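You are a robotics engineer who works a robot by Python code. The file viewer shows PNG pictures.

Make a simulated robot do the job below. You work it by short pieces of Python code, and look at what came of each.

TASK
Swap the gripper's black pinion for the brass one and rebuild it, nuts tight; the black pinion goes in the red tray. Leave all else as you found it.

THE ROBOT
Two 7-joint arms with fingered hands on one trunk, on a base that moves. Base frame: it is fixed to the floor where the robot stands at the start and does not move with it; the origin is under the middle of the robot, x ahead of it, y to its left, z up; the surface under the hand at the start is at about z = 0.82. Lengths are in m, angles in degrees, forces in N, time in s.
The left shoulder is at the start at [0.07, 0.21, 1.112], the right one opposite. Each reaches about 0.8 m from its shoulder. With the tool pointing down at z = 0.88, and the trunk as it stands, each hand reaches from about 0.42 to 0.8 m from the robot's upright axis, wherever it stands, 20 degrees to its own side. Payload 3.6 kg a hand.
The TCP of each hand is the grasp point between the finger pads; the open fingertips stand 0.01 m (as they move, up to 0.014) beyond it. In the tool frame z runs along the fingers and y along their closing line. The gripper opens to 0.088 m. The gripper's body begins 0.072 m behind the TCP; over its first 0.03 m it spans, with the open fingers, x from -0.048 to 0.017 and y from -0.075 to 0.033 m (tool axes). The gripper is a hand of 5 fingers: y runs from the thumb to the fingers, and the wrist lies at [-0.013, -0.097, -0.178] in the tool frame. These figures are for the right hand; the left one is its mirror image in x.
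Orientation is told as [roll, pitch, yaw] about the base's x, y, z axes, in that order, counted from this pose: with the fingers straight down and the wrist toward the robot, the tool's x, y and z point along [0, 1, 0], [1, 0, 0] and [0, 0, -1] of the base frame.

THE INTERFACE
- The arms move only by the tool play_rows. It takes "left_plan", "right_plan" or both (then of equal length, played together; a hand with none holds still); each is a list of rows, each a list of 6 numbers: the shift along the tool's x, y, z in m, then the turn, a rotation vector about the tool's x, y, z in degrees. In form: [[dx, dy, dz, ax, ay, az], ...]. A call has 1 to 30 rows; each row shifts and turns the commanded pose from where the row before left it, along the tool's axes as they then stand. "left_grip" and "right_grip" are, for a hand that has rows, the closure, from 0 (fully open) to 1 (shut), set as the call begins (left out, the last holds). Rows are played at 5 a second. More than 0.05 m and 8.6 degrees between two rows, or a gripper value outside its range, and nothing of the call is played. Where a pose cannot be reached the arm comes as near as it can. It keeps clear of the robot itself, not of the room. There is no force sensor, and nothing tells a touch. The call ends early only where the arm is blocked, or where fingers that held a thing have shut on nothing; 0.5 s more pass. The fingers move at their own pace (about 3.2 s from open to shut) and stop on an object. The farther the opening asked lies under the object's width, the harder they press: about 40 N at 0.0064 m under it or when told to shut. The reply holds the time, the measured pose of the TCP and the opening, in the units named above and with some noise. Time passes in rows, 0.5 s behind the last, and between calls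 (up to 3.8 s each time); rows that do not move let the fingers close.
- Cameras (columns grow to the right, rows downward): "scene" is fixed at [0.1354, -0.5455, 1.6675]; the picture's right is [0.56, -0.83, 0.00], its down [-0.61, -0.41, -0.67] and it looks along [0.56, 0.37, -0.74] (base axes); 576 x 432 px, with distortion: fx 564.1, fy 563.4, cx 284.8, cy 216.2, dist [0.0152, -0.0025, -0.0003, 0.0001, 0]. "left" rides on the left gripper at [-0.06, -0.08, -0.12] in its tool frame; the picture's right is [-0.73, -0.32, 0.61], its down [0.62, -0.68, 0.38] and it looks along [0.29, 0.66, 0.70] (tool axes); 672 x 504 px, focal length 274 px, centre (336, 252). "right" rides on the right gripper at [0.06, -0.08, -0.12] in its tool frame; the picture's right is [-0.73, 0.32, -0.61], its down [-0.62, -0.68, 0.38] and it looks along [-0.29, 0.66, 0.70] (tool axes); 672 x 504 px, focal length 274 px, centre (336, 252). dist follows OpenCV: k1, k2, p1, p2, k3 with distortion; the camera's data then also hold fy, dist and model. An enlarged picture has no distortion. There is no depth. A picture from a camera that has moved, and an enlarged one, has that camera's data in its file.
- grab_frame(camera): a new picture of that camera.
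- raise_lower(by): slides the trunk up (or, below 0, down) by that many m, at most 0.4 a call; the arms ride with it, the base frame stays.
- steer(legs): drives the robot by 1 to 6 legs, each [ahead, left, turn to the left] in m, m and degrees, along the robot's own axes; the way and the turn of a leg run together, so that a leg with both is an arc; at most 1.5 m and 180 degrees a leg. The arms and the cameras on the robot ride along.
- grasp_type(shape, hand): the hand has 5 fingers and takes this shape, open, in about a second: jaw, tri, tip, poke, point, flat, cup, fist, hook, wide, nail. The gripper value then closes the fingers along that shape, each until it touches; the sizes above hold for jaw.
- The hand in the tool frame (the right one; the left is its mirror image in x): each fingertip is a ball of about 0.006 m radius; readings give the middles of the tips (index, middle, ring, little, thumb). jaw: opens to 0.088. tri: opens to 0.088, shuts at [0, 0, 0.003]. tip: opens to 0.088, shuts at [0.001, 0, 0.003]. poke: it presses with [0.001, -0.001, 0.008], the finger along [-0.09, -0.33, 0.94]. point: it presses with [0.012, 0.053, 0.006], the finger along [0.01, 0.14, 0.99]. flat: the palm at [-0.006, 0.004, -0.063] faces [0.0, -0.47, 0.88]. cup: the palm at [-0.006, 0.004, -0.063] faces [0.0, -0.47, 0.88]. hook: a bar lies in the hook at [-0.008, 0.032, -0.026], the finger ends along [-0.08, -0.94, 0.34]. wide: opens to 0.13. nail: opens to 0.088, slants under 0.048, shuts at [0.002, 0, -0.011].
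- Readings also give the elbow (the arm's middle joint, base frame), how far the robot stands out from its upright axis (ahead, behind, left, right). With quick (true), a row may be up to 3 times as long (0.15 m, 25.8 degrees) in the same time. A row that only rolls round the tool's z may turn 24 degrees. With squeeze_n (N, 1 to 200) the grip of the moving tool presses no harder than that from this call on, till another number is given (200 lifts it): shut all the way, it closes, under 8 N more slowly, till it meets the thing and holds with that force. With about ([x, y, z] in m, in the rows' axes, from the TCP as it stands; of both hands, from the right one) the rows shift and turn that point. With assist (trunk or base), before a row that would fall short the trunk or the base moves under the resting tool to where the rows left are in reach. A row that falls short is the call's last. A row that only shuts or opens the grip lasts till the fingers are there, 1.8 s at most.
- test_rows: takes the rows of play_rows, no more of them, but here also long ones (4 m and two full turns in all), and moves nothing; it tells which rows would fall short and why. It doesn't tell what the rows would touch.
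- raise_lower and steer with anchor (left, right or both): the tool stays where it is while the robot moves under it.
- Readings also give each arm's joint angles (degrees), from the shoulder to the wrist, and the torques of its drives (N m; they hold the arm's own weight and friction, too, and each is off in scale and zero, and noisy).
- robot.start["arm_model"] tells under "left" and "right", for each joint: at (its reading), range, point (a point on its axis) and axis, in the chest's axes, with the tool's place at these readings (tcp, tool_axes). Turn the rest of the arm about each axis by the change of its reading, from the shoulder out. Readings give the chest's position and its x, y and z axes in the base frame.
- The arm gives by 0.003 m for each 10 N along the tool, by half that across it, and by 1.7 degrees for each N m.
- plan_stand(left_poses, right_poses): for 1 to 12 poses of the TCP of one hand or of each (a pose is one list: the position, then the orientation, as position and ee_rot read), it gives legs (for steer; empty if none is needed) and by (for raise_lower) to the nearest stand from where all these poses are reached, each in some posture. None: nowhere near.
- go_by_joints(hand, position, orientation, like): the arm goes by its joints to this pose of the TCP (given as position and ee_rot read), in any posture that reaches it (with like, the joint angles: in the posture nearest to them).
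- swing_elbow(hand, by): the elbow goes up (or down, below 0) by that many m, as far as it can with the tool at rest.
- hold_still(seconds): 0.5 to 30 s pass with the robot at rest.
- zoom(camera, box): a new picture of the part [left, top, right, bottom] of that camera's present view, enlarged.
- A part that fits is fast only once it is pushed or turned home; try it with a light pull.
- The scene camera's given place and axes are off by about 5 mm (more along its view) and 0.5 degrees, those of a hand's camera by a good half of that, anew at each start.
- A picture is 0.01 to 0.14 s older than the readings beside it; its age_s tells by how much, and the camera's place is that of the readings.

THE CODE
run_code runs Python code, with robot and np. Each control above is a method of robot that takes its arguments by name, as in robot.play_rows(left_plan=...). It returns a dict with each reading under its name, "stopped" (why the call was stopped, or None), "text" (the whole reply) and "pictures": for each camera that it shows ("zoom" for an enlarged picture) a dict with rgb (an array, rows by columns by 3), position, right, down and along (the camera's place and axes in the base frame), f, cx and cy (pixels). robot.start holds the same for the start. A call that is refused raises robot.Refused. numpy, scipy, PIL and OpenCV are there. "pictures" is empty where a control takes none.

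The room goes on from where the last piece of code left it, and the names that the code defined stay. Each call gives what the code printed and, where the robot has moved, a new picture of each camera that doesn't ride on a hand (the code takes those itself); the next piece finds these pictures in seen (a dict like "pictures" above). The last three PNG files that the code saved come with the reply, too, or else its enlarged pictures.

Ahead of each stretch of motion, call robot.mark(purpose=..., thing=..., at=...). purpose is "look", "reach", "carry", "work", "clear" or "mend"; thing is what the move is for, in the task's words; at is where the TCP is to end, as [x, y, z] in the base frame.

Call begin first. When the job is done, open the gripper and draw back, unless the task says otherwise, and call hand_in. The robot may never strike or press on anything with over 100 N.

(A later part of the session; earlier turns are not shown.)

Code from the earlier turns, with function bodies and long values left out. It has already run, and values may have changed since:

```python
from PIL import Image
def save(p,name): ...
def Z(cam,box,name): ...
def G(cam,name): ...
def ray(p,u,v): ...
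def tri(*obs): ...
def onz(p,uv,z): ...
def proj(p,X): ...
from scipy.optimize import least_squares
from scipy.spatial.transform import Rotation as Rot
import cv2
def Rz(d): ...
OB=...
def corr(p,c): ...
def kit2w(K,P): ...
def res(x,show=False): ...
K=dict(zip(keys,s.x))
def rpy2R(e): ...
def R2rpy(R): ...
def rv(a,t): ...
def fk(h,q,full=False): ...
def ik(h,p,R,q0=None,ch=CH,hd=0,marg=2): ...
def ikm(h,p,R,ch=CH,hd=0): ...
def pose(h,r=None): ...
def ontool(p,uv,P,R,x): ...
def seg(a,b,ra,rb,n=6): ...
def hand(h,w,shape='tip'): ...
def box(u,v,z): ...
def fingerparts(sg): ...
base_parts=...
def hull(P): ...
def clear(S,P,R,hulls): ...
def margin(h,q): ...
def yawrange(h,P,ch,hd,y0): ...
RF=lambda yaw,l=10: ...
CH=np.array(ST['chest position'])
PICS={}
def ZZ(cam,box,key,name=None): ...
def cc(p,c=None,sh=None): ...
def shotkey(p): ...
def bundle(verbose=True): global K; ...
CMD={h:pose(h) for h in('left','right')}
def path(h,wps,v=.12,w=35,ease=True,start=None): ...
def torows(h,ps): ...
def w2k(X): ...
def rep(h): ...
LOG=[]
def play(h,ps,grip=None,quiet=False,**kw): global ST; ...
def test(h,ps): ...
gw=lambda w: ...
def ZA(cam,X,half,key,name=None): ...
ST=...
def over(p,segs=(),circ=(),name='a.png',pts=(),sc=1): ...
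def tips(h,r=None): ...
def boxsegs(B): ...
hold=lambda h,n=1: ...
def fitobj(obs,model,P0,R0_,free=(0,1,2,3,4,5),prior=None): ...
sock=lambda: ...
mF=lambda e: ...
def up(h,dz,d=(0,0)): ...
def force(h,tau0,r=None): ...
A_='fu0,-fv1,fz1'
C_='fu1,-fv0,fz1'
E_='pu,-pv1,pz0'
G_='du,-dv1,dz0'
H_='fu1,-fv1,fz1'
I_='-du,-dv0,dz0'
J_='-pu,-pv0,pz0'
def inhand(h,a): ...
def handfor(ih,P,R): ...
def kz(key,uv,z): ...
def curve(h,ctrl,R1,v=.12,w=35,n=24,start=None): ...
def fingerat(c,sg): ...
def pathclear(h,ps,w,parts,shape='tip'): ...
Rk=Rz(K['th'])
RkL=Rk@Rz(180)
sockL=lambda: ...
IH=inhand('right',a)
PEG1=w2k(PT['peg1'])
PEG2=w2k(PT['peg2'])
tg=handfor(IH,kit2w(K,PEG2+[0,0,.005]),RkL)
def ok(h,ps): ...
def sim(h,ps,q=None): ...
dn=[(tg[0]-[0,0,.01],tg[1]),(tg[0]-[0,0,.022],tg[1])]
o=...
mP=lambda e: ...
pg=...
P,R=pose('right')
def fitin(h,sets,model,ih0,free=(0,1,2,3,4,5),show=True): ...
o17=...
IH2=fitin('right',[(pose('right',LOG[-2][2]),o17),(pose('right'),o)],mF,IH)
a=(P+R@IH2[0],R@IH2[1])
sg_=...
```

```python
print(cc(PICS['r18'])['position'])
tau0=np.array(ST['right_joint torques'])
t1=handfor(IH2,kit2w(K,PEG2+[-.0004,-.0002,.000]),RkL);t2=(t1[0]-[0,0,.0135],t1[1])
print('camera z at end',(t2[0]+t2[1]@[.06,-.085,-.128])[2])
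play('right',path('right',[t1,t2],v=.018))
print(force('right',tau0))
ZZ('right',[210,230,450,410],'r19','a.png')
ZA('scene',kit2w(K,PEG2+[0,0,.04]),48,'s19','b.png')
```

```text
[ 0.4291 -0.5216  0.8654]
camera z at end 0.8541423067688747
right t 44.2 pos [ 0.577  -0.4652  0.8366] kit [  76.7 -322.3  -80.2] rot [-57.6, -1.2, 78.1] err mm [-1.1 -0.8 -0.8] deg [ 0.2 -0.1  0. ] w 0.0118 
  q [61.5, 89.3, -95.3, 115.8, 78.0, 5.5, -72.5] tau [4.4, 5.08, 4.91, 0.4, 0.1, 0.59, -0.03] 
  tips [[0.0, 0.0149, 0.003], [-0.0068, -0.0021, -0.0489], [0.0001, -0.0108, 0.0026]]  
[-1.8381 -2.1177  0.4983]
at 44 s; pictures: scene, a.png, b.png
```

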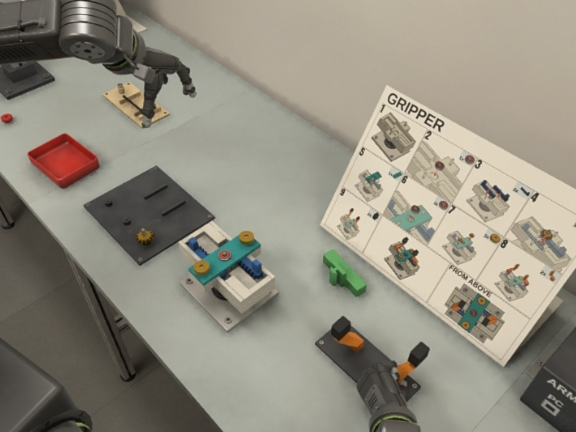

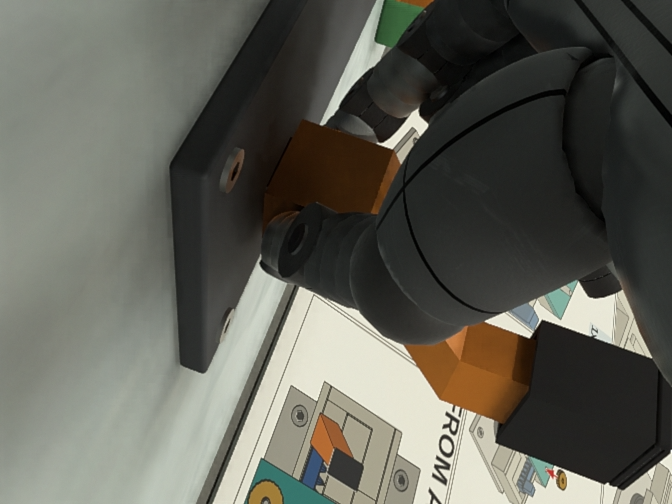

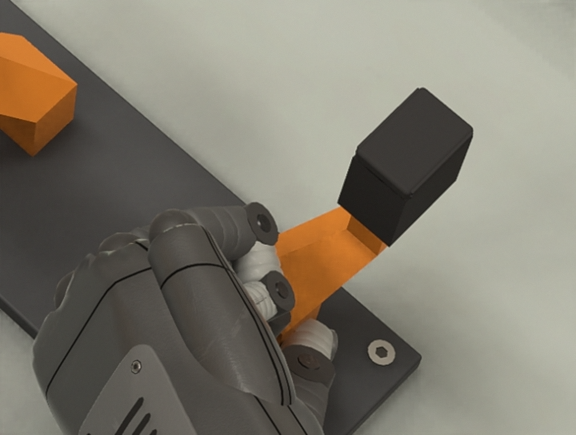

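```python
PARKL=dict(cmd=CMD['right'],meas=pose('right'))
robot.mark(purpose='clear',thing="gripper's left finger",at=up('right',.035,(-.04,0))[0].tolist())
play('right',hold('right',1),grip=gw(.032))
play('right',path('right',[up('right',.035,(-.04,0))],v=.07))
ZA('scene',kit2w(K,PEG2+[0,0,.04]),48,'s20','b.png');ZZ('right',[170,230,450,440],'r20','c.png')
def circ3(c,r_,R=np.eye(3),n=48):
    P=[np.array(c)+R@[r_*np.cos(t),r_*np.sin(t),0] for t in np.linspace(0,2*np.pi,n+1)];return list(zip(P,P[1:]))
NN=lambda z=0:kit2w(K,(-K['n'],0,z));NF=lambda z=0:kit2w(K,(K['n'],0,z))
over(PICS['r14b'],circ3(NN(K['hn']),.015)+circ3(NN(.0055),.015)+circ3(NN(0),.008)+circ3(NF(K['hn']),.015)+circ3(NF(.0055),.015),name='a.png',sc=1.6)
RY=lambda y:rpy2R([0,0,y])
for N_,y0,y1 in((NN,-140,70),(NF,-120,60)):
    p_=curve('left',[N_(.12)+[0,.03,0],N_(.04)],RY(y0),v=.2,w=80)
    st=[(N_(.012),RY(y)) for y in np.arange(y0,y1+1,30)];print(len(p_),len(st))
    test('left',p_+st+st[::-1][1:])
```

```text
right t 46.5 pos [ 0.5765 -0.4651  0.8365] kit [  76.2 -322.3  -80.3] rot [-57.5, -1.3, 78.2] err mm [-1.6 -0.7 -0.9] deg [ 0.4 -0.   0.1] w 0.0338 
  q [61.4, 89.3, -95.3, 115.9, 79.0, 5.5, -73.5] tau [4.77, 4.44, 5.47, 1.2, 0.02, 0.66, 0.07] 
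  tips [[-0.0004, 0.022, 0.0029], [-0.007, -0.0023, -0.0402], [0.0002, -0.0234, 0.0018]]  
right t 48.0 pos [ 0.5406 -0.4536  0.8717] kit [  38.6 -319.6  -45.1] rot [-57.5, -1.3, 78.2] err mm [ 1.4  1.4 -0.7] deg [ 0.4 -0.   0.1] w 0.0338 
  q [55.2, 97.7, -87.4, 126.8, 111.1, 4.3, -104.7] tau [3.22, 6.31, 4.97, 1.35, -0.01, 0.66, 0.05] 
  tips [[-0.0004, 0.022, 0.0029], [-0.007, -0.0023, -0.0402], [0.0002, -0.0234, 0.0018]]  
11 8
every row is in reach
left fingertips at the last pose, as now bent (base frame): [[0.49, -0.148, 0.927], [0.498, -0.159, 0.926], [0.55, -0.134, 0.975], [0.557, -0.141, 0.981], [0.57, -0.09, 0.928]]
9 7
every row is in reach
left fingertips at the last pose, as now bent (base frame): [[0.594, -0.183, 0.927], [0.606, -0.191, 0.926], [0.646, -0.15, 0.975], [0.655, -0.154, 0.981], [0.65, -0.101, 0.928]]
at 48 s; pictures: scene, b.png, c.png, a.png
```

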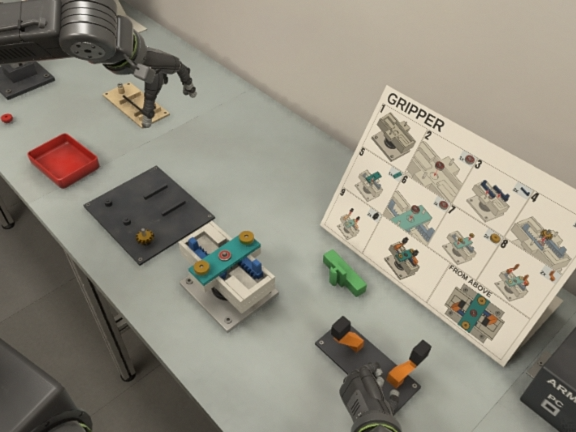

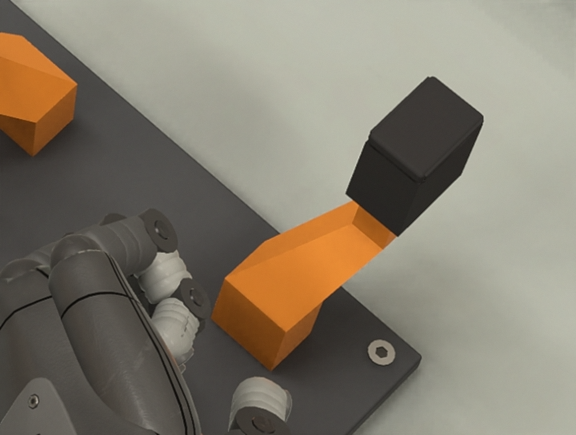

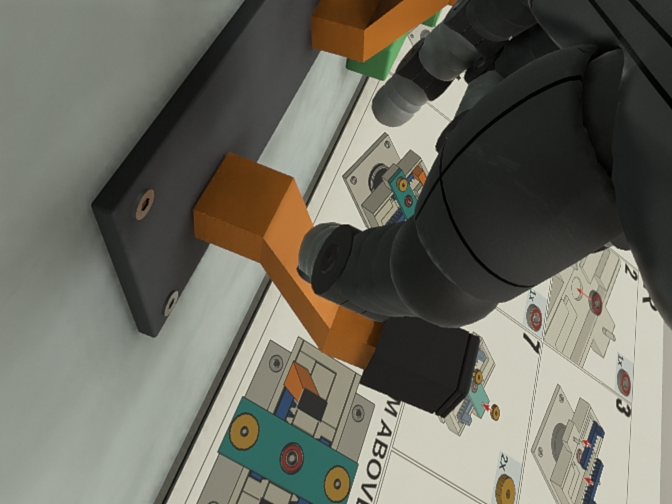

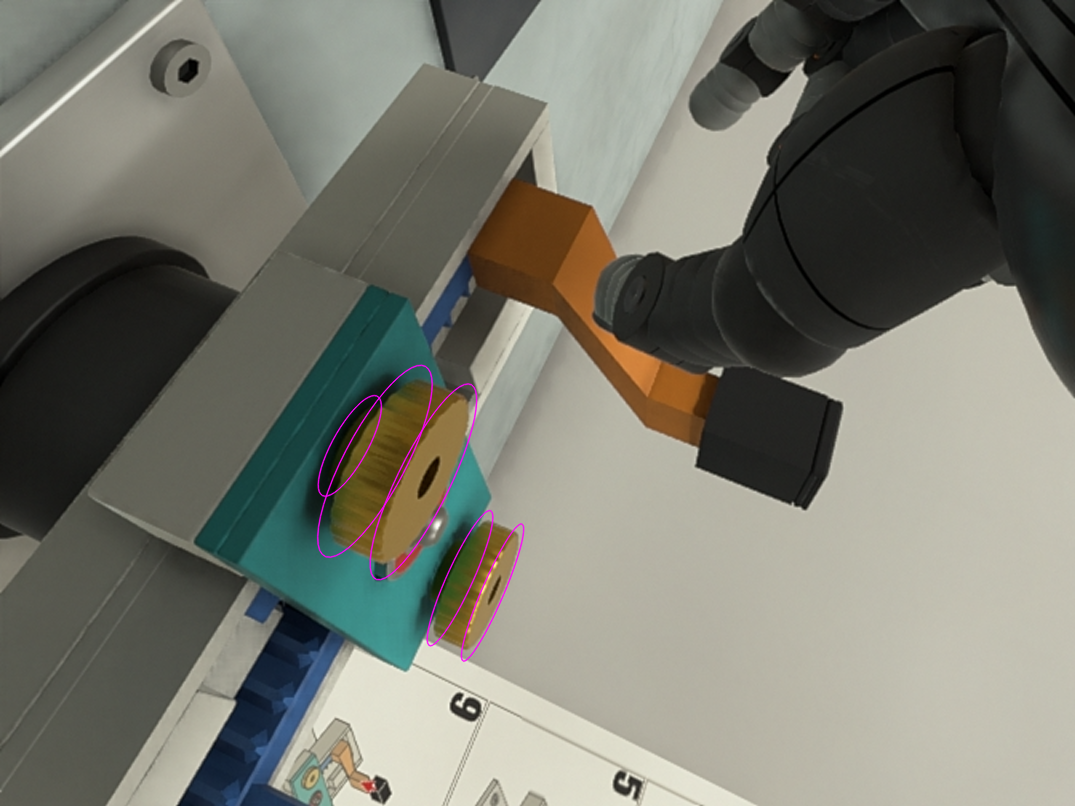

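```python
RC=RF(90,0);SB=kit2w(K,(0,-.21,.04))
pr=curve('right',[kit2w(K,(.02,-.31,0.01)),kit2w(K,(.01,-.27,.04)),SB],RC,v=.1,w=30)
c=pathclear('right',pr,.034,fingerat(PEG1+[-.005,0,-.0145],1)+fingerat(PEG2+[.003,0,-.0145],-1)+base_parts)
print(ok('right',pr+[(kit2w(K,(0,-.1,.05)),RC),(kit2w(K,(0,0,.05)),RC),(kit2w(K,(0,0,-.005)),RC)]));print(sim('right',pr))
pl_=curve('left',[NN(.12)+[0,.03,0],NN(.04)],RY(-130),v=.2,w=40);print(len(pl_),ok('left',pl_))
print(sim('left',pl_+[(NN(.012),RY(y)) for y in np.arange(-130,61,20)])[15:])
```

```text
min clear mm [ 41.  55.  36.  19.  31.  43.  53.  49.  87. 151. 156. 156.  49.] rows [ 0  0  4  6  0  0  0  0 11 11 11 11  0] 12
right hand would fall short: row 14, 15 (row 14: joint 1, 2 at its end (1 is at the shoulder); short by 0.005 m and 0.0 degrees; another posture of the arm reaches the last pose; with assist the robot looks for a place from which the rows are in reach)
right fingertips at the last pose, as now bent (base frame): [[0.583, -0.112, 0.91], [0.584, -0.138, 0.953], [0.597, -0.144, 0.96], [0.606, -0.148, 0.965], [0.573, -0.156, 0.911]]
False
[[  40.   99.  -71.  128.  128.    4. -118.   15.  -64.  113.]
 [  15.  104.  -45.  130.  145.    2. -125.   17.  -63.  117.]
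 [   3.  110.  -31.  131.  152.    0. -122.   18.  -62.  120.]
 [  -3.  115.  -24.  130.  156.   -3. -117.   19.  -61.  123.]
 [  -7.  120.  -18.  129.  160.   -7. -113.   21.  -60.  125.]
 [ -10.  124.  -13.  127.  163.  -12. -108.   22.  -59.  127.]
 [ -14.  127.   -9.  125.  167.  -17. -105.   23.  -58.  128.]
 [ -17.  131.   -5.  123.  170.  -22. -101.   24.  -57.  129.]
 [ -20.  134.   -2.  120.  172.  -26.  -97.   26.  -55.  130.]
 [ -24.  137.    2.  117.  175.  -31.  -94.   28.  -54.  131.]
 [ -27.  140.    6.  115.  178.  -34.  -91.   29.  -53.  131.]
 [ -29.  141.    7.  114.  179.  -35.  -90.   30.  -52.  131.]]
18 True
[[  91.   29.  -83.   94.  121.  -75.  -56.   44.   22.  112.]
 [  89.   26.  -83.   91.  122.  -79.  -63.   45.   20.  111.]
 [  88.   25.  -84.   89.  122.  -80.  -67.   45.   19.  111.]
 [  86.   25.  -85.   89.  120.  -78.  -69.   45.   19.  109.]
 [  87.   31.  -87.   99.  114.  -65.  -48.   44.   22.  110.]
 [  90.   35.  -92.  108.  103.  -54.  -22.   43.   24.  111.]
 [  95.   37.  -97.  115.   85.  -48.   11.   42.   25.  113.]
 [  97.   36.  -99.  121.   67.  -54.   45.   43.   25.  114.]
 [  97.   32.  -98.  124.   57.  -68.   71.   44.   23.  114.]
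 [  97.   26.  -98.  124.   55.  -83.   93.   45.   20.  114.]
 [  96.   19.  -97.  120.   58.  -96.  111.   46.   16.  114.]
 [  95.   13.  -95.  114.   64. -108.  127.   47.   13.  113.]
 [  92.    8.  -93.  105.   70. -117.  143.   47.   10.  112.]]
at 48 s; pictures: scene
```

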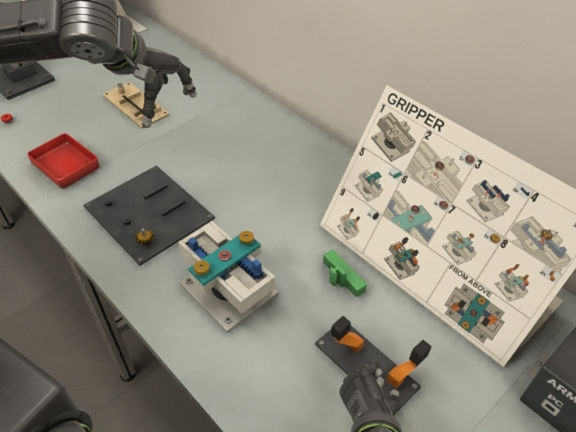

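```python
qa=np.array(ST['right_joint angles'])
qb,e=ik('right',SB,RC,[90,60,-90,105,115,-60,-30],CH);print(qb.round(),e)
T=[(lambda x:(x[0]+CH,x[1]))(fk('right',qa+(qb-qa)*t)) for t in np.linspace(0,1,15)]
print(np.array([w2k(p) for p,_ in T]).T.round(3))
PARKED=fingerat(PEG1+[-.005,0,-.0145],1)+fingerat(PEG2+[.003,0,-.0145],-1)
c=pathclear('right',T,.034,PARKED+base_parts)
for N_ in(NN,NF):
  q=[87,31,-87,99,114,-65,-48]
  for y in range(-120,61,20):
    q,e=ik('left',N_(.013),RY(y),q,CH);print(y,q.round(),round(e,4),(fk('left',q,True)[2][3]+CH).round(2))
```

```text
[ 94.  71. -91. 114. 115. -62. -39.] 2.85817874011426e-06
[[ 0.037  0.038  0.038  0.037  0.036  0.033  0.031  0.028  0.024  0.021
   0.017  0.013  0.008  0.004  0.   ]
 [-0.321 -0.306 -0.292 -0.279 -0.267 -0.255 -0.245 -0.237 -0.229 -0.223
  -0.218 -0.214 -0.211 -0.21  -0.21 ]
 [-0.042 -0.043 -0.042 -0.04  -0.037 -0.033 -0.029 -0.023 -0.016 -0.009
  -0.001  0.008  0.018  0.029  0.04 ]]
min clear mm [ 22.   6.   2.  -1.  27.  34.  47.  44.  87. 151. 156. 156.  40.] rows [ 2  5  5  5  2  2  3  3 14 14 14 14  2] 15
-120 [ 95.  28. -98.  94. 127. -65. -64.] 0.0 [0.44 0.21 1.13]
-100 [ 92.  33. -93. 103. 112. -56. -37.] 0.0 [0.43 0.23 1.12]
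-80 [ 92.  36. -93. 112.  94. -51.  -6.] 0.0 [0.42 0.25 1.12]
-60 [ 95.  37. -97. 119.  75. -51.  28.] 0.0 [0.42 0.25 1.13]
-40 [ 104.   33. -106.  123.   62.  -55.   62.] 0.0 [0.43 0.23 1.17]
-20 [ 115.   24. -116.  125.   60.  -60.   93.] 0.0 [0.43 0.19 1.23]
0 [ 125.   12. -123.  122.   68.  -63.  116.] 0.0 [0.42 0.13 1.27]
20 [ 130.    2. -127.  117.   82.  -66.  131.] 0.0 [0.41 0.08 1.3 ]
40 [ 133.   -6. -130.  110.   98.  -69.  141.] 0.0 [0.4  0.03 1.3 ]
60 [ 133.  -12. -132.  101.  113.  -74.  148.] 0.0 [0.39 0.   1.3 ]
-120 [  94.   12. -100.   60.  135.  -75.  -79.] 0.0 [0.47 0.13 1.13]
-100 [ 91.  20. -93.  74. 121. -63. -54.] 0.0 [0.46 0.17 1.12]
-80 [ 90.  25. -91.  85. 104. -54. -24.] 0.0 [0.45 0.19 1.11]
-60 [  97.   26. -101.   94.   90.  -45.   10.] 0.0 [0.45 0.2  1.14]
-40 [  97.   25. -100.  100.   71.  -53.   43.] 0.0 [0.45 0.2  1.14]
-20 [ 106.   20. -110.  102.   65.  -58.   74.] 0.0 [0.45 0.17 1.18]
0 [ 114.   11. -119.  100.   70.  -62.   97.] 0.0 [0.45 0.12 1.23]
20 [ 120.    1. -126.   94.   82.  -67.  114.] 0.0 [0.44 0.07 1.25]
40 [ 122.   -8. -131.   86.   97.  -72.  124.] 0.0 [0.43 0.03 1.26]
60 [ 121.  -15. -136.   74.  111.  -79.  132.] 0.0 [ 0.42 -0.01  1.25]
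at 48 s; pictures: none, as the robot has not moved
```

```python
for t_ in[(-.03,-.22,.06),(-.04,-.22,.05),(-.03,-.24,.07),(-.04,-.23,.08)]:
  for l in(0,-15):
    qb,e=ik('right',kit2w(K,t_),RF(90,l),[90,60,-90,105,115,-60,-30],CH);print(t_,l,qb.round(),round(e,4))
    T=[(lambda x:(x[0]+CH,x[1]))(fk('right',qa+(qb-qa)*t)) for t in np.linspace(0,1,15)]
    c=pathclear('right',T,.034,PARKED+base_parts)
```

```text
(-0.03, -0.22, 0.06) 0 [ 97.  76. -90. 121. 116. -64. -36.] 0.0
min clear mm [ 27.  16.   9.   5.  28.  36.  50.  47.  96. 161. 166. 166.  42.] rows [ 2  4  4  4  0  0  0  0 13 13 13 13  0] 15
(-0.03, -0.22, 0.06) -15 [ 87.  82. -78. 131. 101. -58. -33.] 0.0
min clear mm [ 30.  23.  13.  10.  28.  36.  50.  47.  96. 161. 166. 166.  42.] rows [ 1  4  4  4  0  0  0  0 13 13 13 13  0] 15
(-0.04, -0.22, 0.05) 0 [ 93.  78. -88. 123. 114. -63. -35.] 0.0
min clear mm [ 27.  15.  11.   7.  28.  36.  50.  47.  96. 161. 166. 166.  42.] rows [ 2  4  4  4  0  0  0  0 13 13 13 13  0] 15
(-0.04, -0.22, 0.05) -15 [ 82.  83. -75. 134.  99. -56. -32.] 0.0
min clear mm [ 29.  21.  16.  13.  28.  36.  50.  47.  96. 161. 166. 166.  42.] rows [ 1  4  3  3  0  0  0  0 13 13 13 13  0] 15
(-0.03, -0.24, 0.07) 0 [ 99.  79. -90. 120. 118. -67. -38.] 0.0
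min clear mm [ 28.  21.   9.   6.  28.  36.  50.  47. 115. 179. 184. 184.  42.] rows [ 2  5  5  5  0  0  0  0 12 12 12 12  0] 15
(-0.03, -0.24, 0.07) -15 [ 84.  85. -74. 130. 105. -60. -37.] 0.0
min clear mm [ 30.  27.  12.   9.  28.  36.  50.  47. 115. 179. 184. 184.  42.] rows [ 1  4  4  4  0  0  0  0 12 12 12 12  0] 15
(-0.04, -0.23, 0.08) 0 [101.  79. -90. 122. 118. -67. -35.] 0.0
min clear mm [ 30.  21.  10.   7.  28.  36.  50.  47. 105. 169. 174. 174.  42.] rows [ 1  4  4  4  0  0  0  0 12 12 12 12  0] 15
(-0.04, -0.23, 0.08) -15 [ 89.  84. -76. 133. 105. -60. -33.] 0.0
min clear mm [ 30.  29.  16.  10.  28.  36.  50.  47. 105. 169. 174. 174.  42.] rows [ 1  3  4  4  0  0  0  0 12 12 12 12  0] 15
at 48 s; pictures: none, as the robot has not moved
```

```python
SB=kit2w(K,(-.04,-.22,.05));RS=RF(90,-15);qb,e=ik('right',SB,RS,[90,60,-90,105,115,-60,-30],CH)
robot.mark(purpose='reach',thing="cover",at=SB.tolist())
ST=robot.go_by_joints(hand='right',position=SB.tolist(),orientation=R2rpy(RS).tolist(),like=qb.tolist());CMD['right']=(SB,RS);rep('right')
ZA('right',kit2w(K,(0,0,0)),90,'r21','a.png');ZZ('scene',[180,218,286,298],'s21')
robot.mark(purpose='reach',thing="near nut",at=NN(.013).tolist())
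pl_=curve('left',[NN(.12)+[0,.03,0],NN(.045)],RY(-120),v=.2,w=40)
play('left',pl_[:10],grip=gw(.042));ZA('left',kit2w(K,(0,0,0)),150,'l22','b.png');PICS['L22']=dict(G('left','x.png'),cam='left')
play('left',pl_[10:]);ZA('left',kit2w(K,(-.01,0,0)),150,'l23','c.png');save(PICS['r21'],'a.png');save(PICS['l22'],'b.png')
```

```text
right t 49.7 pos [ 0.4881 -0.3381  0.9668] kit [ -39.5 -219.6   50. ] rot [-14.7, -0.1, 76.4] err mm [0.6 0.3 0. ] deg [ 0.2  0.3 -0. ] w 0.0338 
  q [73.5, 82.9, -66.5, 134.1, 98.7, -57.2, -31.8] tau [6.15, 1.66, 5.4, -0.63, 0.05, 0.44, 0.05] 
  tips [[-0.0004, 0.022, 0.0029], [-0.007, -0.0023, -0.0402], [0.0002, -0.0234, 0.0018]]  
left t 53.0 pos [ 0.5516 -0.0805  1.0296] kit [-38.2  45.7 112.8] rot [-0.2, -0.3, -71.2] err mm [0.1 3.6 1.5] deg [-0.4  0.1  0. ] w 0.0417 
  q [106.7, 42.4, -92.6, 110.7, 106.5, -56.5, -3.0] tau [11.67, 0.47, 5.87, -0.79, -0.02, 0.33, -0.07] 
  tips [[-0.0072, 0.0268, 0.0029], [0.0067, 0.027, 0.0032], [0.0001, -0.0276, 0.0019]]  
left t 55.0 pos [ 0.5303 -0.12    0.9618] kit [-49.6   2.3  45. ] rot [-0.3, -0.1, -119.8] err mm [-1.1  2.7  0. ] deg [0.1 0.3 0.2] w 0.0417 
  q [92.9, 28.7, -89.0, 94.8, 123.7, -71.0, -58.4] tau [13.02, 1.55, 6.01, 0.22, 0.24, 0.23, 0.03] 
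  tips [[-0.0072, 0.0268, 0.0029], [0.0067, 0.027, 0.0032], [0.0001, -0.0276, 0.0019]]
at 55 s; pictures: scene, c.png, a.png, b.png
```

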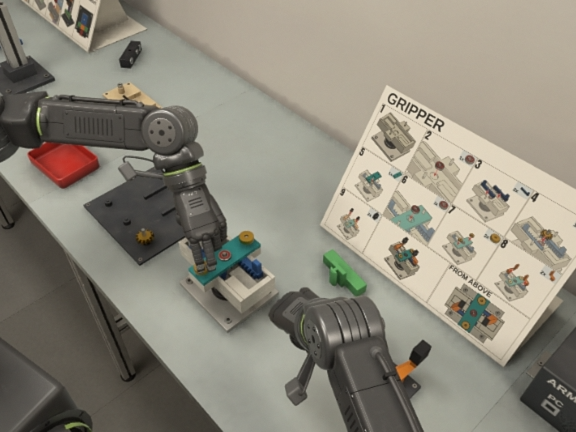

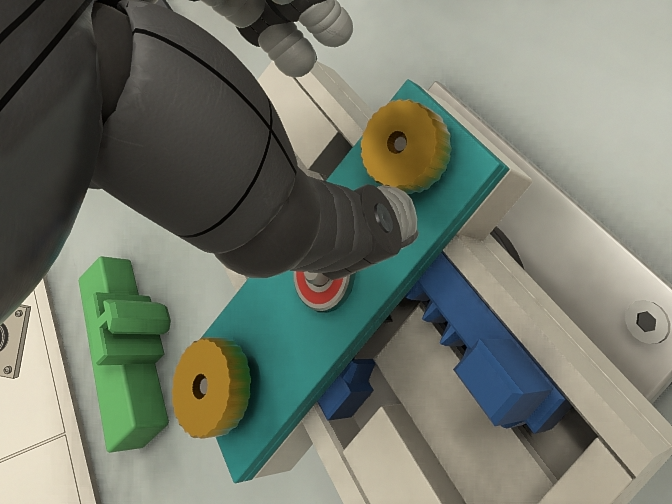

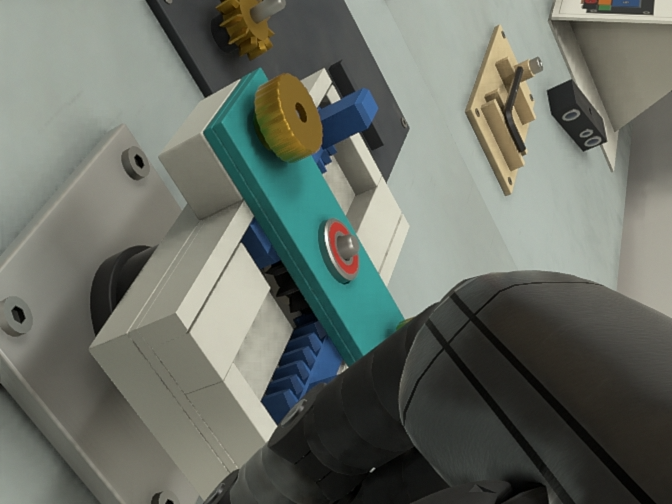

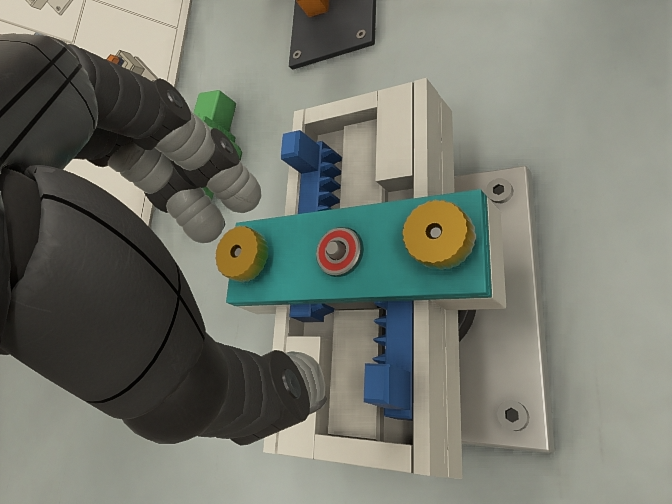

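```python
OB['l22']=[('-n,0,hn',434,231),('n,0,hn',236,251),('0,0,hs',333,248),('-a,-b,0',480,190),('-a,b,0',486,294),('a,b,0',226,302),('-hu,-hv,hz',426,78),('hu,-hv,hz',293,110),('-hu,hv,hz',449,477),('hu,hv,hz',263,451),('-bu,-bv,bz',498,190),('-bu,bv,bz',512,415),('pfl',297,54),('pnl',361,34)]
OB['l23']=[('-n,0,hn',397,142),('n,0,hn',200,386),('-a,-b,0',407,80),('-a,b,0',503,165),('a,b,0',233,483),('-bu,bv,bz',646,321)]
OB['r21']=[('-n,0,hn',301,111),('0,0,hs',351,245),('-hu,-hv,hz',176,313),('hu,hv,hz',409,226),('-hu,hv,hz',326,69),('-bu,bv,bz',139,162),('-bu,-bv,bz',18,315),('-a,-b,0',215,127),('-a,b,0',260,68)]
bundle();Rk=Rz(K['th'])
play('left',path('left',[(NN(.0135),RY(-120))],v=.035))
ZA('right',NN(.015),56,'r24','a.png');ZZ('left',[270,240,430,360],'l24','b.png');ZA('scene',NN(.015),48,'s24','c.png')
T=tips('left');cs=[(T[i],.006) for i in(0,1,4)]
over(PICS['r24'],circ3(NN(K['hn']),.0133),cs,'a.png');over(PICS['l24'],circ3(NN(K['hn']),.0133),cs,'b.png')
```

```text
zr -a,-b,0 [-0.7 -3.2]
zr2 fu0,-fv0,fz1 [ 2.5 -5. ]
zr2 -du,-dv1,dz1 [-3.4 -0. ]
zr2 du,-dv1,dz1 [1.  5.6]
zr2 -du,-dv0,dz1 [ 0.2 -3.6]
r3 -a,-b,0 [-1.3  2.9]
r3 -pu,-pv1,pz0 [-0.7 -3.4]
r3 pu,-pv1,pz0 [-1.1  2.8]
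r3 du,-dv1,dz0 [0.1 2.9]
r14b -a,-b,0 [ 4.2 -2.4]
r14b -a,-b,hz [-2.8  0.7]
l22 -hu,hv,hz [-19.   -0.7]
l23 -a,b,0 [-3.2 -0.5]
r21 -a,-b,0 [ 5.5 -3.2]
cost 185.0227602890681 524
{'cx': 0.5781, 'cy': -0.1331, 'cz': 0.9166, 'th': -13.5065, 'a': 0.0617, 'b': 0.0209, 'n': 0.048, 'hn': 0.0146, 'hs': 0.0074, 'hu': 0.0369, 'hv': 0.0852, 'hz': -0.0074, 'bu': 0.0461, 'bv': 0.056, 'bz': -0.083, 'fu0': 0.0157, 'fu1': 0.032, 'fv0': 0.0453, 'fv1': 0.0655, 'fz0': -0.0071, 'fz1': 0.0134, 'pu': 0.0099, 'pv0': 0.0373, 'pv1': 0.0477, 'pz0': 0.0394, 'du': 0.0131, 'dv0': 0.0342, 'dv1': 0.0508, 'dz0': 0.0536, 'dz1': 0.0779, 'sl': -0.0004}
sd [0.0003 0.0003 0.0006 0.0743]
{'scene': array([ 0.0014,  0.0002,  0.0006,  0.002 ,  0.0027, -0.0009]), 'left': array([ 0.0004,  0.0003, -0.0013, -0.0015,  0.0006,  0.0003]), 'right': array([ 0.0016,  0.0014, -0.0049,  0.0058,  0.0038, -0.0059])}
{'bfl': array([0.7409, 0.1944, 0.8266]), 'bfr': array([0.6958, 0.0062, 0.8266]), 'bnl': array([0.5816, 0.233 , 0.8266]), 'bnr': array([0.5364, 0.0445, 0.8266]), 'brass': array([0.5743, 0.0654, 0.8624]), 'peg1': array([ 0.6008, -0.3803,  0.841 ]), 'peg2': array([ 0.5812, -0.4629,  0.841 ]), 'pfl': array([ 0.627 , -0.3433,  0.8267]), 'pfr': array([ 0.5907, -0.4934,  0.8267]), 'pnr': array([ 0.5382, -0.4805,  0.8267]), 'postA': array([0.5902, 0.1313, 0.8377]), 'postB': array([0.6064, 0.1992, 0.8378]), 'pnl': array([ 0.5743, -0.3306,  0.827 ])}
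left t 56.7 pos [ 0.5307 -0.1198  0.9308] kit [-49.1   1.8  14.2] rot [-0.3, -0.1, -119.8] err mm [-0.6  2.   0.7] deg [0.1 0.3 0.2] w 0.0417 
  q [89.5, 28.8, -90.0, 94.9, 121.0, -69.0, -59.7] tau [12.8, 1.35, 5.64, 0.59, 0.25, 0.23, -0.01] 
  tips [[-0.0072, 0.0268, 0.0029], [0.0067, 0.027, 0.0032], [0.0001, -0.0276, 0.0019]]
at 57 s; pictures: scene, c.png, a.png, b.png
```

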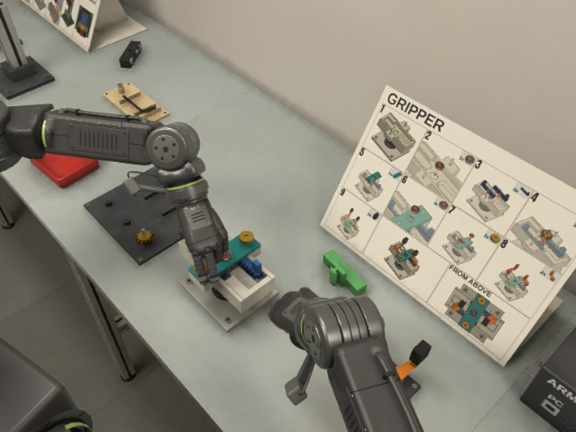

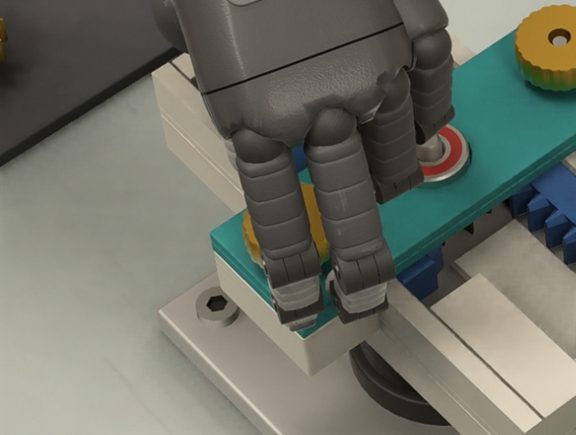

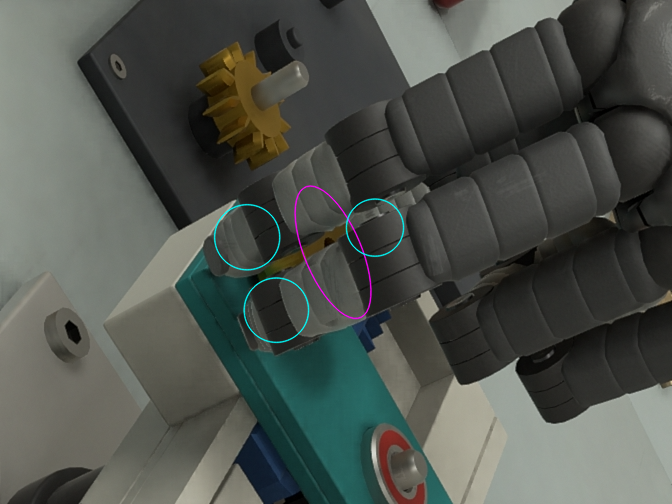

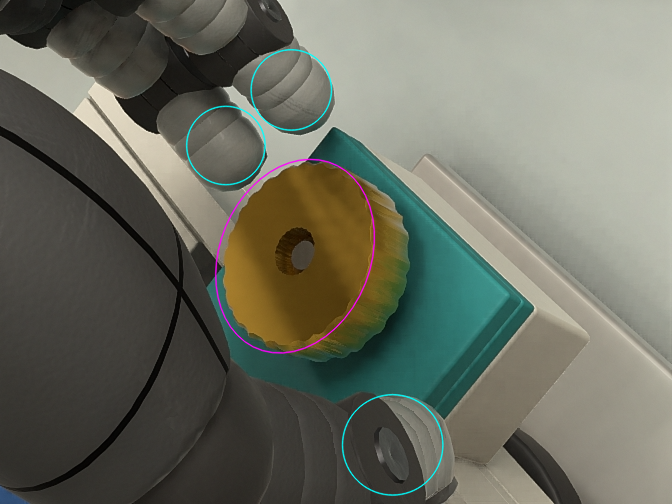

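```python
OB['l22']=[o for o in OB['l22'] if o[0]!='-hu,hv,hz']
def rebase(h,d): CMD[h]=(CMD[h][0]+np.array(d),CMD[h][1])
rebase('left',[-.0005,.0015,.0005])
play('left',[(NN(.0133),RY(-120))]*2,grip=1,squeeze_n=25)
tauL=np.array(ST['left_joint torques'])
ZZ('left',[270,240,430,360],'l25','a.png')
robot.mark(purpose='work',thing="near nut",at=NN(.0133).tolist())
def roll(h,deg,step=8.4,ease=True):
    n=int(np.ceil(abs(deg)/step));wt=np.r_[.5,np.ones(n-1),.5] if ease and n>=3 else np.ones(n)
    P,R=CMD[h];return [(P,R@rv([0,0,1],-a)) for a in np.cumsum(wt)/wt.sum()*deg]
def wrench(h,tau0,r=None):
    r=r or ST;q=r[h+'_joint angles'];x,Rt,P,A=fk(h,q,True);J=np.c_[np.cross(A,x-P),A];wt=1/np.array([.4,.4,.25,.25,.06,.06,.05])
    d=np.array(r[h+'_joint torques'])-tau0;w=np.linalg.lstsq(J*wt[:,None],d*wt,rcond=None)[0]
    return np.r_[Rk.T@w[:3],Rk.T@w[3:]].round(2)
play('left',roll('left',22.5,4.5));print(wrench('left',tauL))
ZZ('left',[270,240,430,360],'l26','b.png')
```

```text
left t 57.6 pos [ 0.5307 -0.1212  0.9304] kit [-48.8   0.5  13.8] rot [-0.3, -0.1, -119.8] err mm [-0.6  0.6  0.5] deg [0.1 0.3 0.2] w 0.0264 
  q [89.4, 28.6, -90.0, 94.7, 120.9, -68.9, -59.7] tau [13.36, 1.34, 5.79, 0.11, 0.32, 0.2, -0.07] 
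  tips [[-0.0073, 0.0192, 0.0035], [0.0072, 0.0178, 0.0027], [-0.0001, -0.0189, 0.0022]]  
left t 59.3 pos [ 0.5305 -0.1211  0.9302] kit [-49.    0.5  13.6] rot [-0.2, -0.2, -97.6] err mm [-0.8  0.7  0.3] deg [-0.2  0.2 -0.1] w 0.0175 
  q [92.4, 34.0, -94.4, 104.8, 110.9, -54.2, -33.9] tau [13.95, 0.96, 6.57, -0.8, -0.19, 1.17, -0.08] 
  tips [[-0.0059, 0.0146, 0.0033], [0.0082, 0.014, 0.0027], [0.0003, -0.0152, 0.0021]]  
[ 3.16 -2.69 -0.53  0.05 -0.33  0.31]
at 59 s; pictures: scene, a.png, b.png
```

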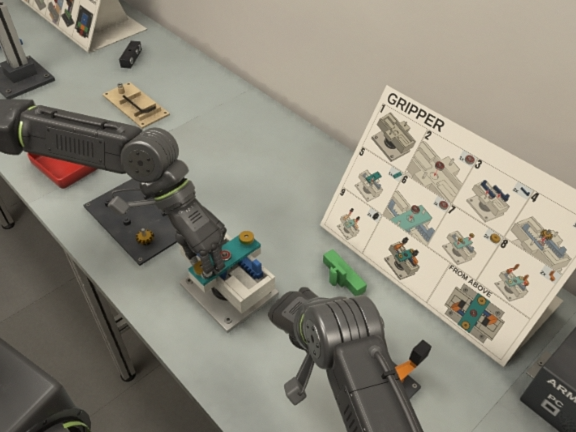

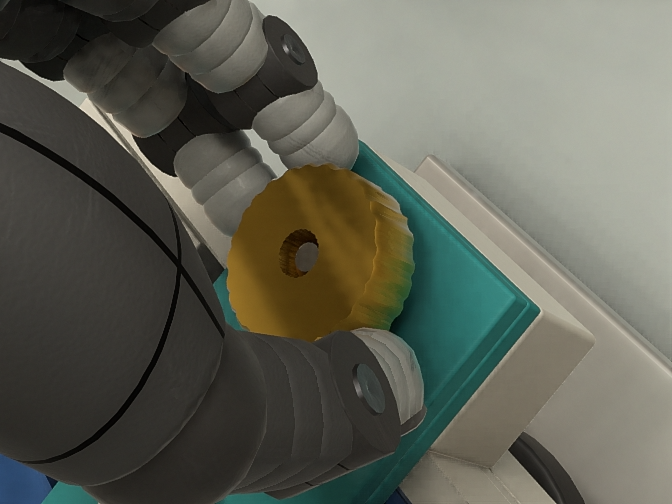

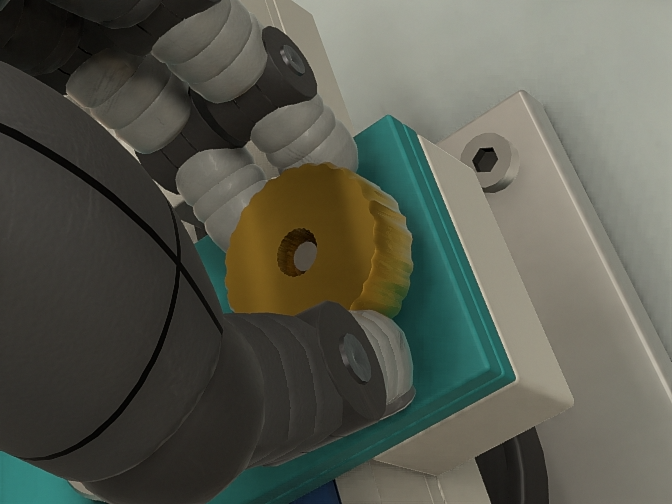

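```python
play('left',roll('left',137.5))
ZZ('left',[270,240,430,360],'l27','b.png');ZA('right',NN(.015),56,'r27');ZA('scene',NN(.015),48,'s27','c.png')
over(PICS['r27'],circ3(NN(K['hn']),.0128),[],'a.png')
```

```text
left t 63.4 pos [ 0.5312 -0.1228  0.9302] kit [-48.   -1.   13.6] rot [0.0, 0.2, 39.8] err mm [-0.1 -1.   0.3] deg [-0.1  0.2 -0.2] w 0.0158 
  q [126.7, -1.1, -123.8, 110.3, 92.5, -77.2, 141.6] tau [11.59, 4.58, 3.29, -3.37, -1.19, -0.66, 0.11] 
  tips [[-0.009, 0.0132, 0.0023], [0.0083, 0.0152, 0.0018], [0.0016, -0.0144, 0.0019]]
at 63 s; pictures: scene, b.png, c.png, a.png
```

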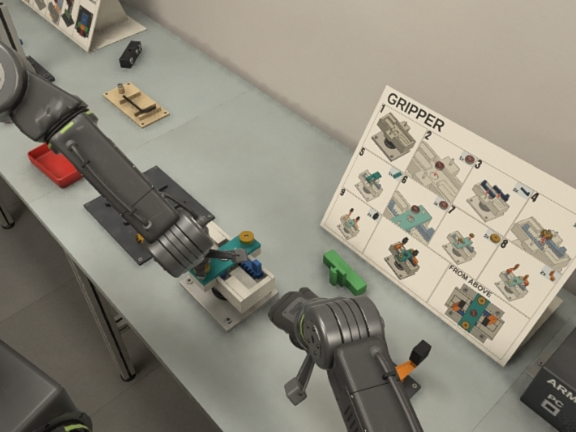

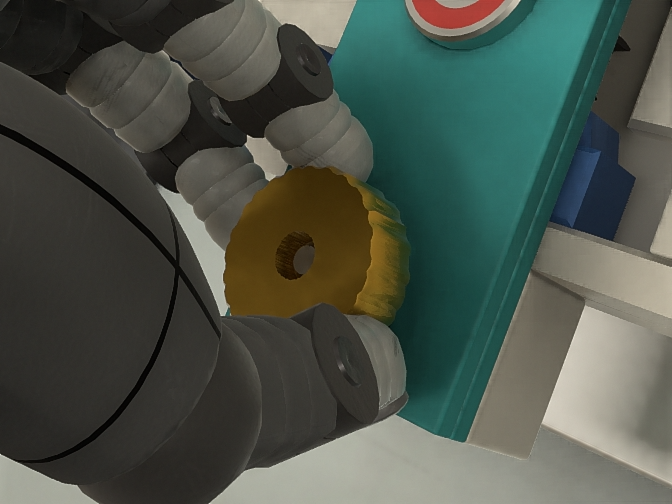

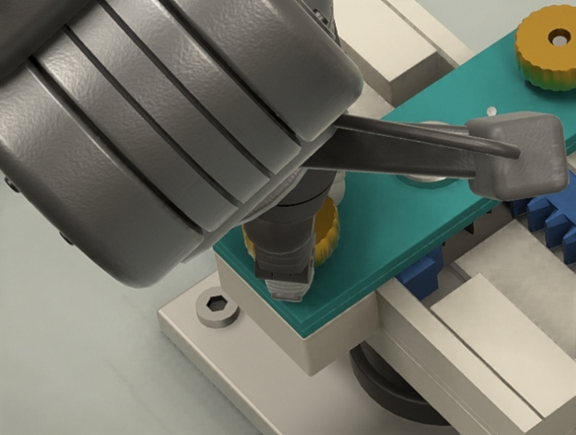

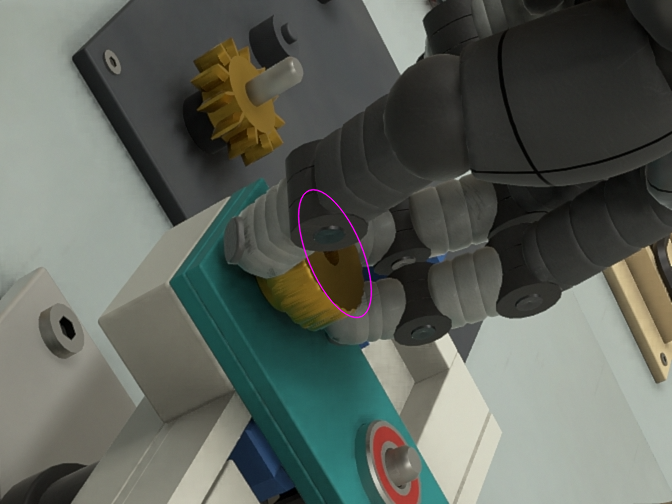

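```python
def crops(keys,bx,sc,name,gain=1.6):
    Image.fromarray(np.hstack([cv2.resize(np.clip(PICS[k]['rgb'][bx[1]:bx[3],bx[0]:bx[2]]*gain,0,255).astype(np.uint8),None,fx=sc,fy=sc,interpolation=cv2.INTER_CUBIC) for k in keys])).save(name)
crops(['l25','l26','l27'],(265,220,330,290),6,'a.png',2)
crops(['l25','l26','l27'],(215,155,420,345),2.5,'b.png')
```

```text
at 63 s; pictures: a.png, b.png
```

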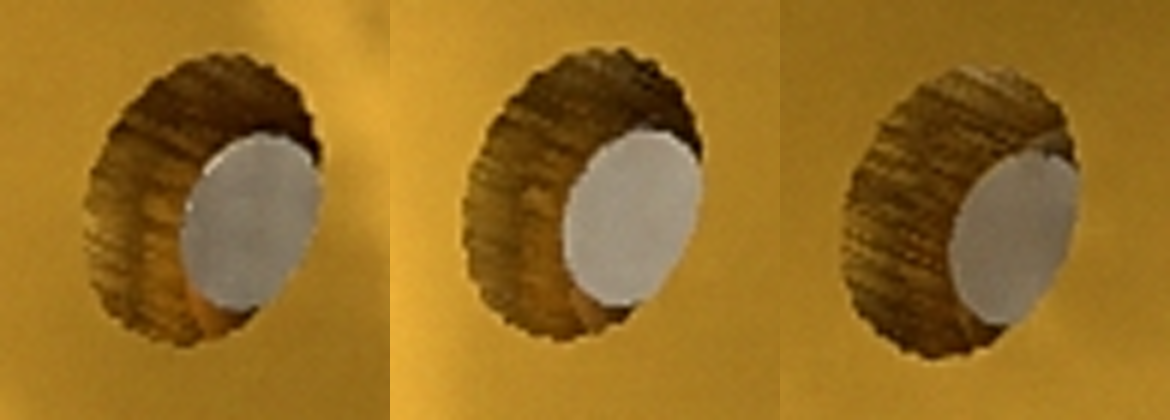

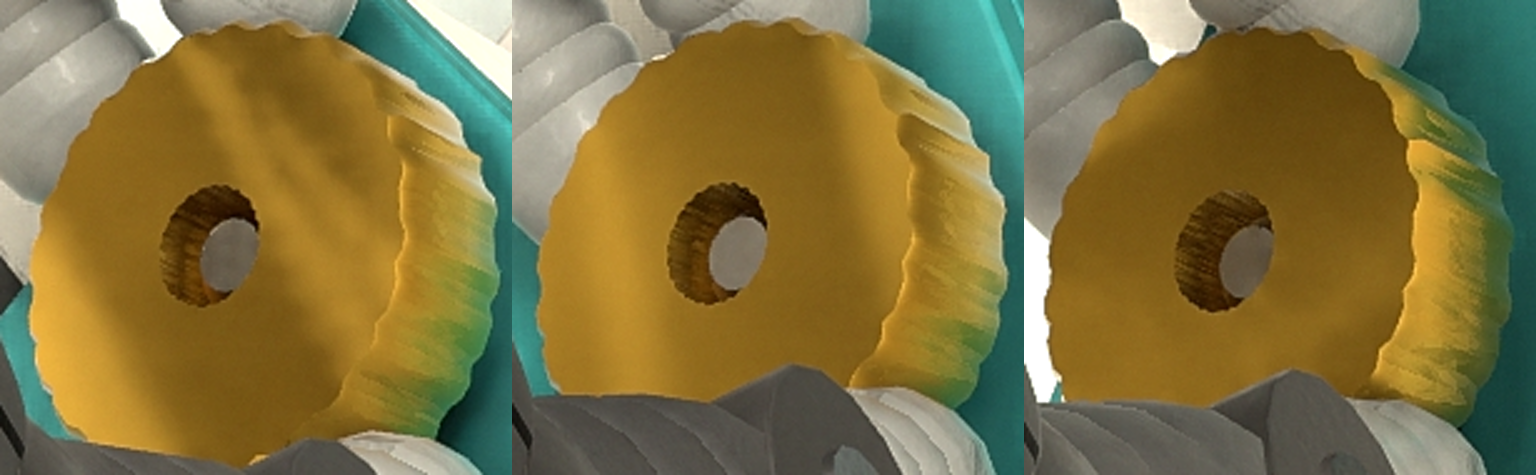

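```python
def sweep(h,P1,y1,step,where='end'):
    P0,R0_=CMD[h];y0=R2rpy(R0_)[2];d=y1-y0;n=int(np.ceil((abs(d)-24)/step));m=(abs(d)-24)/n
    a=np.cumsum([4,8]+[m]*n+[8,4])*np.sign(d)
    f=[0]*(n+2)+[.5,1] if where=='end' else [.5,1]+[1]*(n+2)
    return [(P0+(P1-P0)*t,RY(y0+x)) for x,t in zip(a,f)]
_tr=torows
def torows(h,ps): return [[0. if abs(x)<1e-9 else x for x in r] for r in _tr(h,ps)]
def hole(key):
    im=PICS[key]['rgb'].astype(float);R_,G_,B__=im[...,0],im[...,1],im[...,2]
    yel=((R_>1.12*G_)&(G_>1.7*B__)&(R_>25)).astype(np.uint8)
    yel=cv2.morphologyEx(yel,cv2.MORPH_OPEN,np.ones((3,3)));n,lab,st,ce=cv2.connectedComponentsWithStats(yel);i=1+st[1:,4].argmax();m=lab==i
    thr=np.median(R_[m])*.78;face=(m&(cv2.GaussianBlur(R_,(0,0),1)>thr)).astype(np.uint8);face=cv2.morphologyEx(face,cv2.MORPH_OPEN,np.ones((7,7)))
    cs,hi=cv2.findContours(face,cv2.RETR_CCOMP,cv2.CHAIN_APPROX_NONE)
    hs=[c for c,h_ in zip(cs,hi[0]) if h_[3]>=0 and cv2.contourArea(c)>300]
    if not hs:return None
    M=cv2.moments(cv2.convexHull(max(hs,key=cv2.contourArea)));return np.array([M['m10']/M['m00']+.5,M['m01']/M['m00']+.5])
def nutz(key,N_):
    uv=hole(key)
    if uv is None:return None
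    o,d=ray(cc(PICS[key]),*uv);A=np.c_[d,[0,0,-1]];t=np.linalg.lstsq(A,N_(0)-o,rcond=None)[0];return uv.round(1),round((t[1]-K['hn'])*1e3,2),round(np.linalg.norm(A@t-N_(0)+o)*1e3,2)
for k in('l24','l25','l26','l27'):print(k,nutz(k,NN))
NB=[270,240,430,360];cnt=[100]
def unscrew(N_,z,y0,y1,lift=.002,sq=12):
    if not play('left',hold('left')+sweep('left',N_(z),y0,17,'start'),grip=gw(.038),quiet=True):return
    w=ST['left_width']
    if not play('left',hold('left')+sweep('left',N_(z+lift),y1,12),grip=1,squeeze_n=sq):return
    cnt[0]+=1;k='n%d'%cnt[0];ZZ('left',NB,k);print(k,'open',w,nutz(k,N_));return k
k1=unscrew(NN,.0133,-130,50)
crops(['l27',k1],(200,130,440,370),2.5,'a.png')
```

```text
l24 (array([295.6, 252.4]), np.float64(-0.73), np.float64(0.31))
l25 (array([299. , 253.6]), np.float64(0.78), np.float64(0.56))
l26 (array([297.7, 252.3]), np.float64(-0.57), np.float64(0.77))
l27 (array([295.2, 255.4]), np.float64(0.18), np.float64(1.5))
left t 72.6 pos [ 0.5319 -0.1221  0.9299] kit [-47.4  -0.1  13.3] rot [-0.5, -0.3, 49.9] err mm [ 0.6 -0.3 -2. ] deg [-0.1 -0.6 -0.1] w 0.0185 
  q [125.8, -3.0, -123.7, 106.5, 97.6, -81.0, 147.4] tau [13.05, 4.7, 3.52, -3.86, -1.17, -0.66, 0.1] 
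  tips [[-0.007, 0.0135, 0.0035], [0.0065, 0.0141, 0.0029], [-0.0014, -0.0175, 0.0029]]  
n101 open 0.0386 None
at 73 s; pictures: scene, a.png
```

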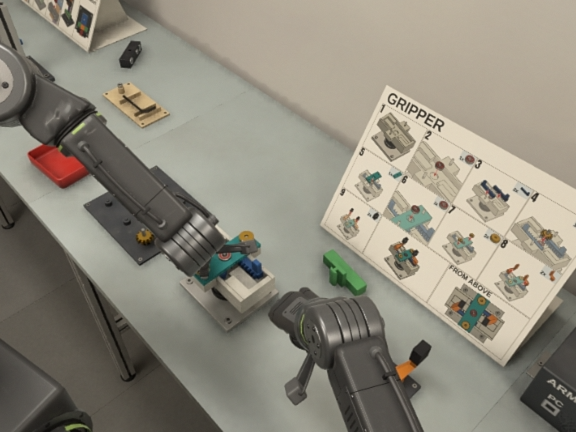

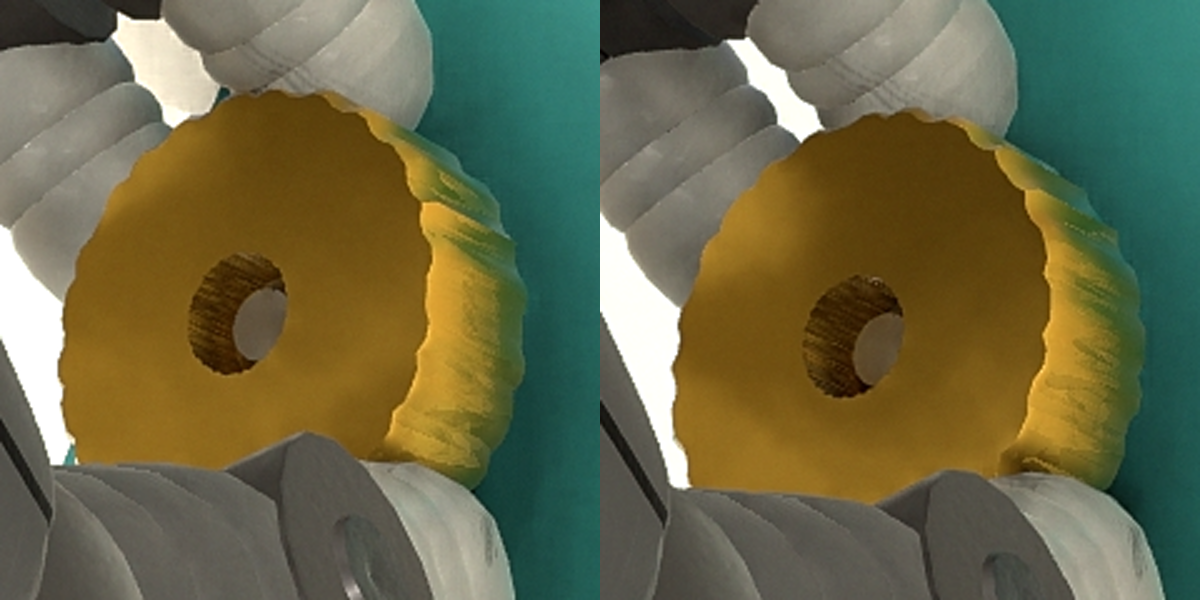

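```python
ks=[k1];rise=.0009
for i in range(2):
    k=unscrew(NN,.0130+rise,-138,42,lift=.0028)
    if k is None:break
    ks.append(k);rise+=.0005
    if (pose('left')[0]-CMD['left'][0])[2]>-.0008:break
crops(ks,(240,190,380,330),3,'a.png');print(rise)
```

```text
left t 82.3 pos [ 0.5303 -0.1205  0.9322] kit [-49.4   1.1  15.6] rot [0.0, 0.1, 41.6] err mm [-1.   1.3 -1.1] deg [-0.1  0.1 -0.4] w 0.0171 
  q [127.2, -1.5, -124.1, 110.0, 93.8, -77.5, 142.7] tau [13.31, 5.53, 4.22, -5.09, -1.74, -0.47, 0.27] 
  tips [[-0.0077, 0.0147, 0.0035], [0.0067, 0.0132, 0.0036], [0.0005, -0.0172, 0.0026]]  
n102 open 0.0369 (array([312.4, 256.9]), np.float64(1.01), np.float64(1.3))
left t 91.6 pos [ 0.5303 -0.122   0.9328] kit [-49.   -0.4  16.2] rot [-0.3, -0.1, 41.4] err mm [-1.  -0.2 -1. ] deg [-0.2 -0.3 -0.6] w 0.0209 
  q [127.9, -1.9, -124.5, 110.2, 94.0, -76.6, 142.9] tau [13.23, 5.15, 3.61, -4.34, -1.5, -0.99, 0.16] 
  tips [[-0.0075, 0.014, 0.004], [0.0072, 0.0145, 0.0028], [0.0008, -0.0164, 0.0017]]  
n103 open 0.0382 (array([304.3, 256.7]), np.float64(3.27), np.float64(0.13))
0.0019
at 92 s; pictures: scene, a.png
```

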